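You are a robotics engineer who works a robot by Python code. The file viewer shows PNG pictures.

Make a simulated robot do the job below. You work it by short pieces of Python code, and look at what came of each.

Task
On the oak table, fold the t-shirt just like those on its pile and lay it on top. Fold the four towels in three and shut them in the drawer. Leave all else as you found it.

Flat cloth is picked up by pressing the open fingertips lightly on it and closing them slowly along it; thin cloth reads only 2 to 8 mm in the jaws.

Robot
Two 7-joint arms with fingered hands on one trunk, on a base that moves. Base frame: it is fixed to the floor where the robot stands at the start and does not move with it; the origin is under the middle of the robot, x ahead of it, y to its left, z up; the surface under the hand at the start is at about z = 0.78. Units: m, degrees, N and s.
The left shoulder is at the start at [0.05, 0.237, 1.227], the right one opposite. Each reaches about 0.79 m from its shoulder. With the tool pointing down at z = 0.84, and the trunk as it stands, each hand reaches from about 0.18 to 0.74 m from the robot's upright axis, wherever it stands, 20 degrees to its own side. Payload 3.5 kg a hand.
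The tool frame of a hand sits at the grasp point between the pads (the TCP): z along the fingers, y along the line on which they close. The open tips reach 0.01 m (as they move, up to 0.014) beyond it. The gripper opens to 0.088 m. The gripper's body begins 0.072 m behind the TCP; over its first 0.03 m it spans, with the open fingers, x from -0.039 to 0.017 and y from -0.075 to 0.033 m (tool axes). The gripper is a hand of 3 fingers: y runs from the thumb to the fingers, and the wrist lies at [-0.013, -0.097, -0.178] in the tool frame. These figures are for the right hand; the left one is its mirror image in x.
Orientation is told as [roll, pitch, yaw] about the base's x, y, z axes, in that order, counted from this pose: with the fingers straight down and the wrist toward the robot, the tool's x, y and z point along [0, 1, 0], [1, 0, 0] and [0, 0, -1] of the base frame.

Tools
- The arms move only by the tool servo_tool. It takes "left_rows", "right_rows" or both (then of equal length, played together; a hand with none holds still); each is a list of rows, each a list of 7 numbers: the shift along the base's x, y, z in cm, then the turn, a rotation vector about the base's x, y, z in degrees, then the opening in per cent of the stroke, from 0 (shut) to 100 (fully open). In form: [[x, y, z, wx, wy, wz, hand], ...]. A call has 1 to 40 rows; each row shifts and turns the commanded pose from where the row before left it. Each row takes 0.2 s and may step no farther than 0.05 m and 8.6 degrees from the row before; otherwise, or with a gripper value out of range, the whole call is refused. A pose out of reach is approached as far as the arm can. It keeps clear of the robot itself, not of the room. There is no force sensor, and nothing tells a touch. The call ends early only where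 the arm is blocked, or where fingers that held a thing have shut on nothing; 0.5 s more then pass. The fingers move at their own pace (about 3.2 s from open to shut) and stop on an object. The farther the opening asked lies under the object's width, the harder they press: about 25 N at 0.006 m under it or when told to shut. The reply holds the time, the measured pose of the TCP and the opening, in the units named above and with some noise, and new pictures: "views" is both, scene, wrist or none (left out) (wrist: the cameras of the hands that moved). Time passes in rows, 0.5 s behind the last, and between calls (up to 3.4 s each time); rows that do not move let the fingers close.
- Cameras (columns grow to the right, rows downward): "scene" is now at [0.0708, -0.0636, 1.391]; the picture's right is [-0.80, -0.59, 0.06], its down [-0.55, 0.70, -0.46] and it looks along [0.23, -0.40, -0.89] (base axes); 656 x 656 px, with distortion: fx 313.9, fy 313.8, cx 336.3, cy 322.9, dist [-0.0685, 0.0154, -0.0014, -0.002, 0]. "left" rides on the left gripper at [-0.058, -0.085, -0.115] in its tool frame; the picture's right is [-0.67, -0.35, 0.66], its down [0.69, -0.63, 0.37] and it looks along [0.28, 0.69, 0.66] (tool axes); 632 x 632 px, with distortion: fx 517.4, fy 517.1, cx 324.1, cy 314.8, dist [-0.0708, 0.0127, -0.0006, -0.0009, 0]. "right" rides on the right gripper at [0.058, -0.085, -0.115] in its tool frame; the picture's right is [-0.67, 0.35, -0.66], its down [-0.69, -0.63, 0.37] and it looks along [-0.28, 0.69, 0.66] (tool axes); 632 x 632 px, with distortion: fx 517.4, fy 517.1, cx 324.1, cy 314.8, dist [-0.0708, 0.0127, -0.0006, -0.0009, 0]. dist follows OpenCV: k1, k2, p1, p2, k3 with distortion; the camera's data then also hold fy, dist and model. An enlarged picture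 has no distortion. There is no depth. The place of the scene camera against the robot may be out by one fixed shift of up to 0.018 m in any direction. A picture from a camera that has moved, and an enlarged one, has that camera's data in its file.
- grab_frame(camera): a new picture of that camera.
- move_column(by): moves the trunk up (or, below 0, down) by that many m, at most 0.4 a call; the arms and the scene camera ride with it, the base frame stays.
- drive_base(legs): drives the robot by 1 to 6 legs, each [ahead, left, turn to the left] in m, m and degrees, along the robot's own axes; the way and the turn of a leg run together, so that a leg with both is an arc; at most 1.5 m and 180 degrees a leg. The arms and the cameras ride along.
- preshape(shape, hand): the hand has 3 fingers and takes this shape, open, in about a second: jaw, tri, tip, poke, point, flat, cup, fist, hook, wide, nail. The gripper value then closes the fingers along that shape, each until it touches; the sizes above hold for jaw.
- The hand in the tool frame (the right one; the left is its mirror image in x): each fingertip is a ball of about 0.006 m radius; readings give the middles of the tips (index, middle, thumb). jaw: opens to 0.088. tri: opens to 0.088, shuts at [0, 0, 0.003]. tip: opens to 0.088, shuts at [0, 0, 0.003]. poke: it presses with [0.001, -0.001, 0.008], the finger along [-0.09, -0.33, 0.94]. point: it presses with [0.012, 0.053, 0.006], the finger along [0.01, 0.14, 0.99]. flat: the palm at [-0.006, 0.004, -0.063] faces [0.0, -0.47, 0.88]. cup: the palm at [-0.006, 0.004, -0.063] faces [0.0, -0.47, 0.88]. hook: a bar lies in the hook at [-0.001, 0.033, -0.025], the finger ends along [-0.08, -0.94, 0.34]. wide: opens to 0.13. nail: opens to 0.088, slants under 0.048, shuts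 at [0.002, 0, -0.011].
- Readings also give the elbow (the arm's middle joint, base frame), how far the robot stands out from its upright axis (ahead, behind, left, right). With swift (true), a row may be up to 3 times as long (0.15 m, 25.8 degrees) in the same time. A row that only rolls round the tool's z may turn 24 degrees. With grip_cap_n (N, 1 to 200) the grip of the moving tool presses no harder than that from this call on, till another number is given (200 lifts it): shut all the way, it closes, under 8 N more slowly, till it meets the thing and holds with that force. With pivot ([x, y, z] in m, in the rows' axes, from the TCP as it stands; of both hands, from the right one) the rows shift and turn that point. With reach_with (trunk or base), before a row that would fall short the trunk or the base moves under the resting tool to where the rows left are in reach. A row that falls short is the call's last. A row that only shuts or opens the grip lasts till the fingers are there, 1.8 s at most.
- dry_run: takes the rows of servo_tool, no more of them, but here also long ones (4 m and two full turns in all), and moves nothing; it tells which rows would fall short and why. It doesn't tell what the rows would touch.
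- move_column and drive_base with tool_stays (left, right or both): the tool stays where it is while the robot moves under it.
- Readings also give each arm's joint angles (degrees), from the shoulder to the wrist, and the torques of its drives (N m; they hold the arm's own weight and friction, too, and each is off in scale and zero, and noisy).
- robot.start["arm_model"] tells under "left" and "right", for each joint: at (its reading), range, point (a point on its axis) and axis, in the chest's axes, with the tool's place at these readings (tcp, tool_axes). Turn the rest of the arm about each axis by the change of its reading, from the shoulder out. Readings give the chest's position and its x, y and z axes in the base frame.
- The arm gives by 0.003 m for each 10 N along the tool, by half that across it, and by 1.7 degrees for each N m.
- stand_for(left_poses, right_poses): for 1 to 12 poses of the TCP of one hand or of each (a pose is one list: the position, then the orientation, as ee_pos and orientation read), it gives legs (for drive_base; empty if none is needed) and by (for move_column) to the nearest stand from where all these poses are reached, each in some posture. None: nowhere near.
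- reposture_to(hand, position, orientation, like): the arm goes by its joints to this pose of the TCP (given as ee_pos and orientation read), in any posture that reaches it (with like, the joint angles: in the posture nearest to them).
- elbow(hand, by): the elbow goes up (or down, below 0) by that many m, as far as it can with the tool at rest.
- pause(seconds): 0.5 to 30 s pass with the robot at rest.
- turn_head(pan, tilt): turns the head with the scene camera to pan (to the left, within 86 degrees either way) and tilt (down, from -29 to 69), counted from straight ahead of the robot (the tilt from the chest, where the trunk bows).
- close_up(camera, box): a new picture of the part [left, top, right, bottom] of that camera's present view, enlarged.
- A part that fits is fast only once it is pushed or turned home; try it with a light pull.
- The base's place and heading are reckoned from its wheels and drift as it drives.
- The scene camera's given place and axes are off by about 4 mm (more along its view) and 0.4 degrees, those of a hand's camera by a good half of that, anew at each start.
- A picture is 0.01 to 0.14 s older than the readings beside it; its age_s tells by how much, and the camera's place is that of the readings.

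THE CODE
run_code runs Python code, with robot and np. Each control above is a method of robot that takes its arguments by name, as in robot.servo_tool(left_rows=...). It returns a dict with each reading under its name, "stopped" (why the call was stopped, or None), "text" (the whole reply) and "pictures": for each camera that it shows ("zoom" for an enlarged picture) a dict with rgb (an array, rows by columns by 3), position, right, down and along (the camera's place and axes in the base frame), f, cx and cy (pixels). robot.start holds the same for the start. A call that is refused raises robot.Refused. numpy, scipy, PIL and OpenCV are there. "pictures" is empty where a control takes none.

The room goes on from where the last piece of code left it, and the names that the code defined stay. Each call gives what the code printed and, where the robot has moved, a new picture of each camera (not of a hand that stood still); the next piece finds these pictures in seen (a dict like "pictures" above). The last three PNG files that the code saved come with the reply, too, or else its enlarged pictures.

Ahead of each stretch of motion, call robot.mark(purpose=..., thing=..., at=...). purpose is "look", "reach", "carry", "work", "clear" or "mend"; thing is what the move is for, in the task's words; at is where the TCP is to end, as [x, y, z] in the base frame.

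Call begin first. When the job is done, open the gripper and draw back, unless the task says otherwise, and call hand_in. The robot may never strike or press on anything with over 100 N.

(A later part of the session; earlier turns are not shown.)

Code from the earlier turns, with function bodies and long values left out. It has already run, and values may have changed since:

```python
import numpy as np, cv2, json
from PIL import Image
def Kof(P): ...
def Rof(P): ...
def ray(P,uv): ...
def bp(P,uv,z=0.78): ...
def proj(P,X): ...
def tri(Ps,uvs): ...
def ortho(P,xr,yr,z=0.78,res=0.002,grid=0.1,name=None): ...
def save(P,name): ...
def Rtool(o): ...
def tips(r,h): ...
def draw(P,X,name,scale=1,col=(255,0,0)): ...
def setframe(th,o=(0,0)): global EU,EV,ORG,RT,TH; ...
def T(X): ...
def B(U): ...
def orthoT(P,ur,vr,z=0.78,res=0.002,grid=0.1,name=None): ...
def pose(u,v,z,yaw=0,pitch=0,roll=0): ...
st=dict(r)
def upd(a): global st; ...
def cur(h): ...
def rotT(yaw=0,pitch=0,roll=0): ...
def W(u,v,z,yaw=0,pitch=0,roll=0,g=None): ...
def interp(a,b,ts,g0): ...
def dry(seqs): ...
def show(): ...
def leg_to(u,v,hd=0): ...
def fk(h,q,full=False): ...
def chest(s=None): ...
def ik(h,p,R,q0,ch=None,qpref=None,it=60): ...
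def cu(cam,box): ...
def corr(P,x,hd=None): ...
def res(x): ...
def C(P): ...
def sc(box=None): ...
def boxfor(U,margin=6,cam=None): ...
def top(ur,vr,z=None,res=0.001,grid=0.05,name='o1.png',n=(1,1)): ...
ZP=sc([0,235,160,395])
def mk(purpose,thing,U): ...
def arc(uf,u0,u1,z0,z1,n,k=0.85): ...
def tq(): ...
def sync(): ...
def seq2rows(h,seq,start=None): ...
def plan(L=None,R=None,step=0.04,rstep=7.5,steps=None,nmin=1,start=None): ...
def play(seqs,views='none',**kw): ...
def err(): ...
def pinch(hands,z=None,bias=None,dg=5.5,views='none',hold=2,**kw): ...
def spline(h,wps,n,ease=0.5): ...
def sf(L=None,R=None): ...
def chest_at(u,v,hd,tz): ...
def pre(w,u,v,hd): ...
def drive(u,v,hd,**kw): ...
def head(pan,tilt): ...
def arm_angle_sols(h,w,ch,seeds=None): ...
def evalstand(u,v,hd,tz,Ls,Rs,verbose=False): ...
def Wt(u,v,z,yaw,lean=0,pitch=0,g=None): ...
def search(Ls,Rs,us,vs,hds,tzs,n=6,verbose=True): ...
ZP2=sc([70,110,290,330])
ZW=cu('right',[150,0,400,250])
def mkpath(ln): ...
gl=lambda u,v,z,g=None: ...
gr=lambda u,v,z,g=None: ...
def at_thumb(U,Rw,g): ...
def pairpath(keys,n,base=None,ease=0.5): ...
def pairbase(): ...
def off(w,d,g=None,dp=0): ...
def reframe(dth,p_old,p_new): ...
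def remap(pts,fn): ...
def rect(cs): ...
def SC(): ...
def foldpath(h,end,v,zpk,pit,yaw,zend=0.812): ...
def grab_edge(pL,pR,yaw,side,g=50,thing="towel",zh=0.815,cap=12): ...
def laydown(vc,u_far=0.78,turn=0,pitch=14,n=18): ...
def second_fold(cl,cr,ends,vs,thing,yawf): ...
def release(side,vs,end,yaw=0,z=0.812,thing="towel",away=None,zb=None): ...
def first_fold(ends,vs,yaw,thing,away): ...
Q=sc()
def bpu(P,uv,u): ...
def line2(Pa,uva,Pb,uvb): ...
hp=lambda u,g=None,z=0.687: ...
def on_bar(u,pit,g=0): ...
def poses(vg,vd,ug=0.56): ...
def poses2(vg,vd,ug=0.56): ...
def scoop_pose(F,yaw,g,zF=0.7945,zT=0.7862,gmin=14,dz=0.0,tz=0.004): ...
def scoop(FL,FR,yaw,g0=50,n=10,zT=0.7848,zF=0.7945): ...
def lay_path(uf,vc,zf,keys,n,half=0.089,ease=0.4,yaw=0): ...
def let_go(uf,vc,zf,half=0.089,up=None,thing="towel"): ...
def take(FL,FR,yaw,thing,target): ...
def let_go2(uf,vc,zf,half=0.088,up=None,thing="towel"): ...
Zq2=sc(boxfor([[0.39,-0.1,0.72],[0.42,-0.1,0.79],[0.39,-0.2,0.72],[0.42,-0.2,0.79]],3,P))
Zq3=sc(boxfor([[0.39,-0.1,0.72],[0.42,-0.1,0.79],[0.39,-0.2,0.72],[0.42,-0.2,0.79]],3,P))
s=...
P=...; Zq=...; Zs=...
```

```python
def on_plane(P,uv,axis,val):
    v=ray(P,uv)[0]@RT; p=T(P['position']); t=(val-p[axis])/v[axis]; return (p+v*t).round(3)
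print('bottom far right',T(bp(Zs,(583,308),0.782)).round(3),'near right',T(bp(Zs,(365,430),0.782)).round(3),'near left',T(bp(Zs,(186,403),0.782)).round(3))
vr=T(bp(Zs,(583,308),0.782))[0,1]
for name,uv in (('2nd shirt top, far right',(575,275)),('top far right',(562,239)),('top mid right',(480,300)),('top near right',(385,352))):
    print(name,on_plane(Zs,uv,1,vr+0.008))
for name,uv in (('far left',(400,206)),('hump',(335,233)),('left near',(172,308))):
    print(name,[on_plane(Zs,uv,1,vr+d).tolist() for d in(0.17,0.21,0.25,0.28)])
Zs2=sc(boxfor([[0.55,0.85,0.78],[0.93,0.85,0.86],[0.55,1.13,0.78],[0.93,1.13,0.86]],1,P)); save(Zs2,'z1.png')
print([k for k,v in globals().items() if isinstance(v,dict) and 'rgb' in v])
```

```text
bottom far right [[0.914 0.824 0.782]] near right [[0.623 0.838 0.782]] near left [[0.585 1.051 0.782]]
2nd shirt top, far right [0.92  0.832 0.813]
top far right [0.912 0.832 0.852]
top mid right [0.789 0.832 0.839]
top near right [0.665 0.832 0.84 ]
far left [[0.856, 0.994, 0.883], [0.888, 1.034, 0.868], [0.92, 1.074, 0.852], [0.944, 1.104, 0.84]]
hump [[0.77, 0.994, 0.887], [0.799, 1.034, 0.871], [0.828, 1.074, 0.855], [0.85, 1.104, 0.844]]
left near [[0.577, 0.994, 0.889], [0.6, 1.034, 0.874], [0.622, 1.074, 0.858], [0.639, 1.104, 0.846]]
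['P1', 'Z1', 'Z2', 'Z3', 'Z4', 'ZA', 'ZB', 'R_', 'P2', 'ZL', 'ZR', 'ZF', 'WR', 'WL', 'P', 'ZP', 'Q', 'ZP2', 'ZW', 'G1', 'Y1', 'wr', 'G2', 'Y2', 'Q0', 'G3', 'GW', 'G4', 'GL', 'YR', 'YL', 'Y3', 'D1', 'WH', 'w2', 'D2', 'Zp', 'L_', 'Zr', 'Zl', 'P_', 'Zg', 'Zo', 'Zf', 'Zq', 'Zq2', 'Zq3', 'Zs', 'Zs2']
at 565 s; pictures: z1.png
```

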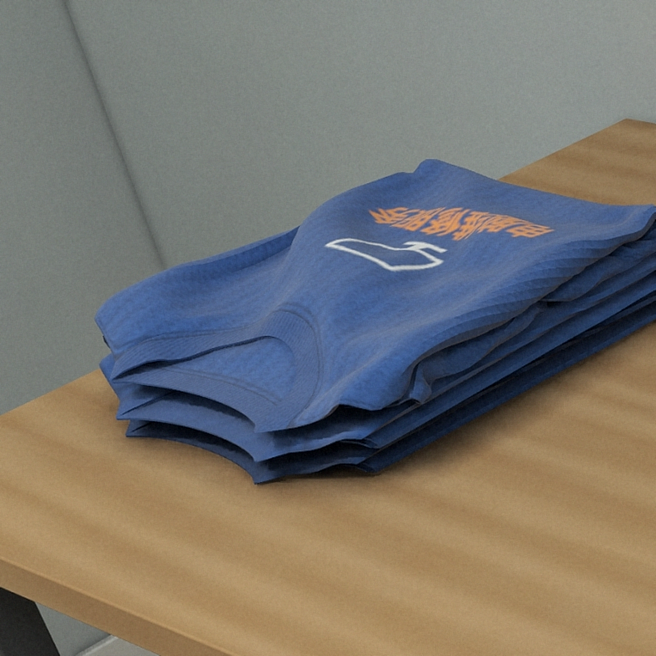

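```python
for k in ('ZP','ZP2','Q','ZF'):
    v=globals()[k]; print(k,T(v['position']).round(2),v['rgb'].shape,round(v['f']))
im=np.concatenate([ZP['rgb'][:632,:632],ZP2['rgb'][:632,:632]],1); Image.fromarray(im).save('cmp.png')
```

```text
ZP [0.28 0.35 1.4 ] (656, 656, 3) 1159
ZP2 [0.42 0.53 1.24] (656, 656, 3) 875
Q [0.28 0.58 1.36] (656, 656, 3) 314
ZF [0.27 0.36 1.4 ] (656, 656, 3) 1777
at 565 s; pictures: cmp.png
```

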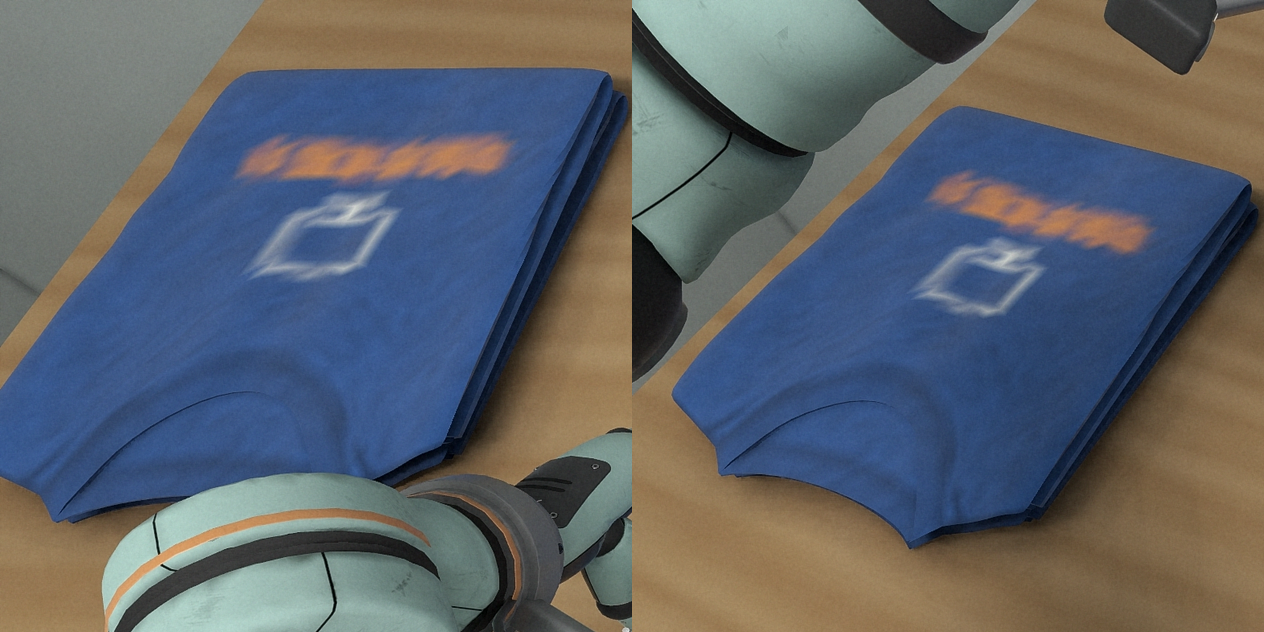

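```python
cands=[]
Xp=B([0.76,0.97,0.85])
for k in ['P1','Z1','Z3','Z4','ZA','ZB','P2','ZL','ZR','ZF','WR','WL','Q','ZW','G1','Y1','wr','G2','Y2','Q0','G3','GW','G4','GL','YR','YL','Y3','D1','WH','w2','D2']:
    v=globals()[k]; d=Xp-np.array(v['position']); z=d@np.array(v['along'])
    if z>0:
        x=v['cx']+v['f']*(d@np.array(v['right']))/z; y=v['cy']+v['f']*(d@np.array(v['down']))/z
        if 0<x<v['rgb'].shape[1] and 0<y<v['rgb'].shape[0]: cands.append((k,round(x),round(y),round(v['f']),T(v['position']).round(2).tolist()))
print(cands)
```

```text
[('P1', 211, 172, 314, [0.12, 0.05, 1.4]), ('Z1', 395, 230, 1292, [0.12, 0.05, 1.4]), ('P2', 87, 273, 314, [0.27, 0.36, 1.4]), ('WL', 20, 388, 517, [0.41, 0.61, 1.0]), ('Q', 159, 241, 314, [0.28, 0.58, 1.36]), ('ZW', 288, 127, 1256, [0.85, 0.54, 1.09])]
at 565 s; pictures: none, as the robot has not moved
```

```python
a_=cv2.resize(Q['rgb'][150:340,50:270],None,fx=3,fy=3,interpolation=cv2.INTER_CUBIC)
Image.fromarray(a_).save('q.png'); save(ZW,'zw.png')
```

```text
at 565 s; pictures: q.png, zw.png
```

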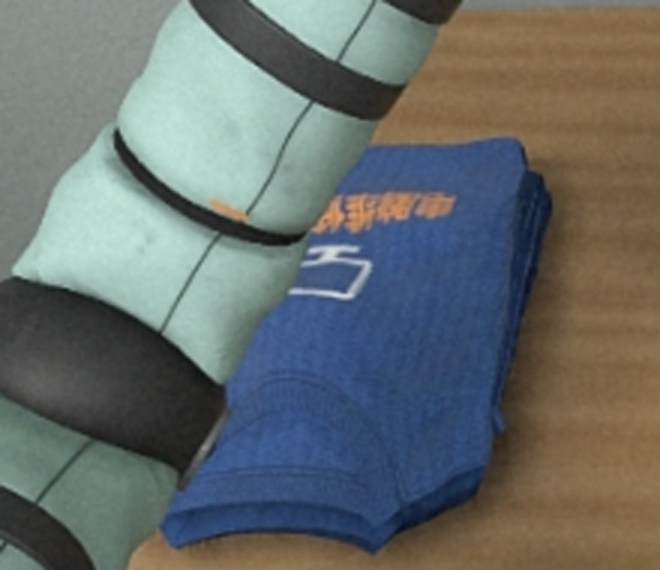

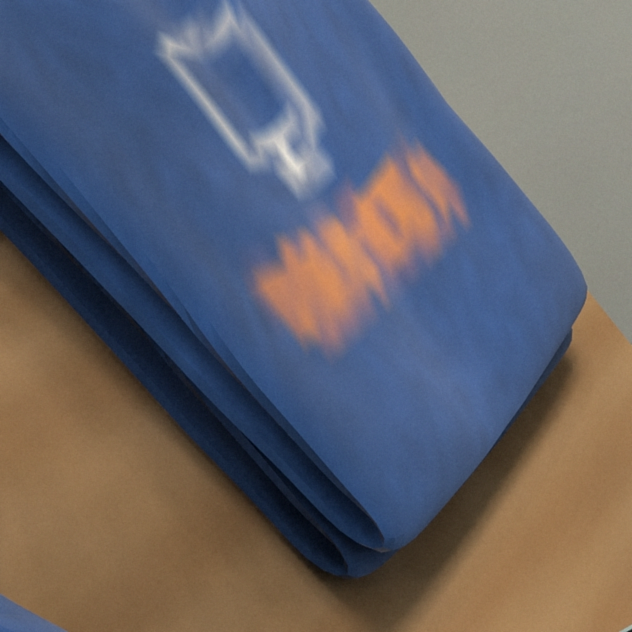

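```python
print('ref text',T(bp(ZP,[(238,165),(512,152)],0.818)).round(3).tolist(),'logo',T(bp(ZP,[(250,275),(360,273)],0.818)).round(3).tolist(),'collar tips',T(bp(ZP2,[(90,474),(280,545)],0.81)).round(3).tolist(),'far corners',T(bp(ZP,[(240,72),(608,72)],0.815)).round(3).tolist())
print('bottom collar tips now',T(bp(Zs2,[(127,435),(255,483)],0.783)).round(3).tolist())
vc=T(bp(Zs2,[(127,435),(255,483)],0.783))[:,1].mean(); print(vc)
for name,uv,dv in (('text right',(553,230),-0.087),('text left',(370,213),0.085),('logo near right',(388,270),-0.036),('logo near left',(326,245),0.035),('collar bottom',(290,312),0),('collar tip right',(254,432),-0.07),('collar tip left',(108,378),0.07)):
    print(name,on_plane(Zs2,uv,1,vc+dv))
```

```text
ref text [[0.791, 1.111, 0.818], [0.809, 0.929, 0.818]] logo [[0.699, 1.052, 0.818], [0.703, 0.982, 0.818]] collar tips [[0.528, 1.076, 0.81], [0.536, 0.93, 0.81]] far corners [[0.882, 1.163, 0.815], [0.891, 0.895, 0.815]]
bottom collar tips now [[0.587, 1.053, 0.783], [0.579, 0.908, 0.783]]
0.9801327893436167
text right [0.868 0.893 0.844]
text left [0.848 1.065 0.839]
logo near right [0.757 0.944 0.85 ]
logo near left [0.765 1.015 0.853]
collar bottom [0.695 0.98  0.839]
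collar tip right [0.593 0.91  0.812]
collar tip left [0.589 1.05  0.824]
at 565 s; pictures: none, as the robot has not moved
```

Request:
hand_in()

```text
Handed in.
```

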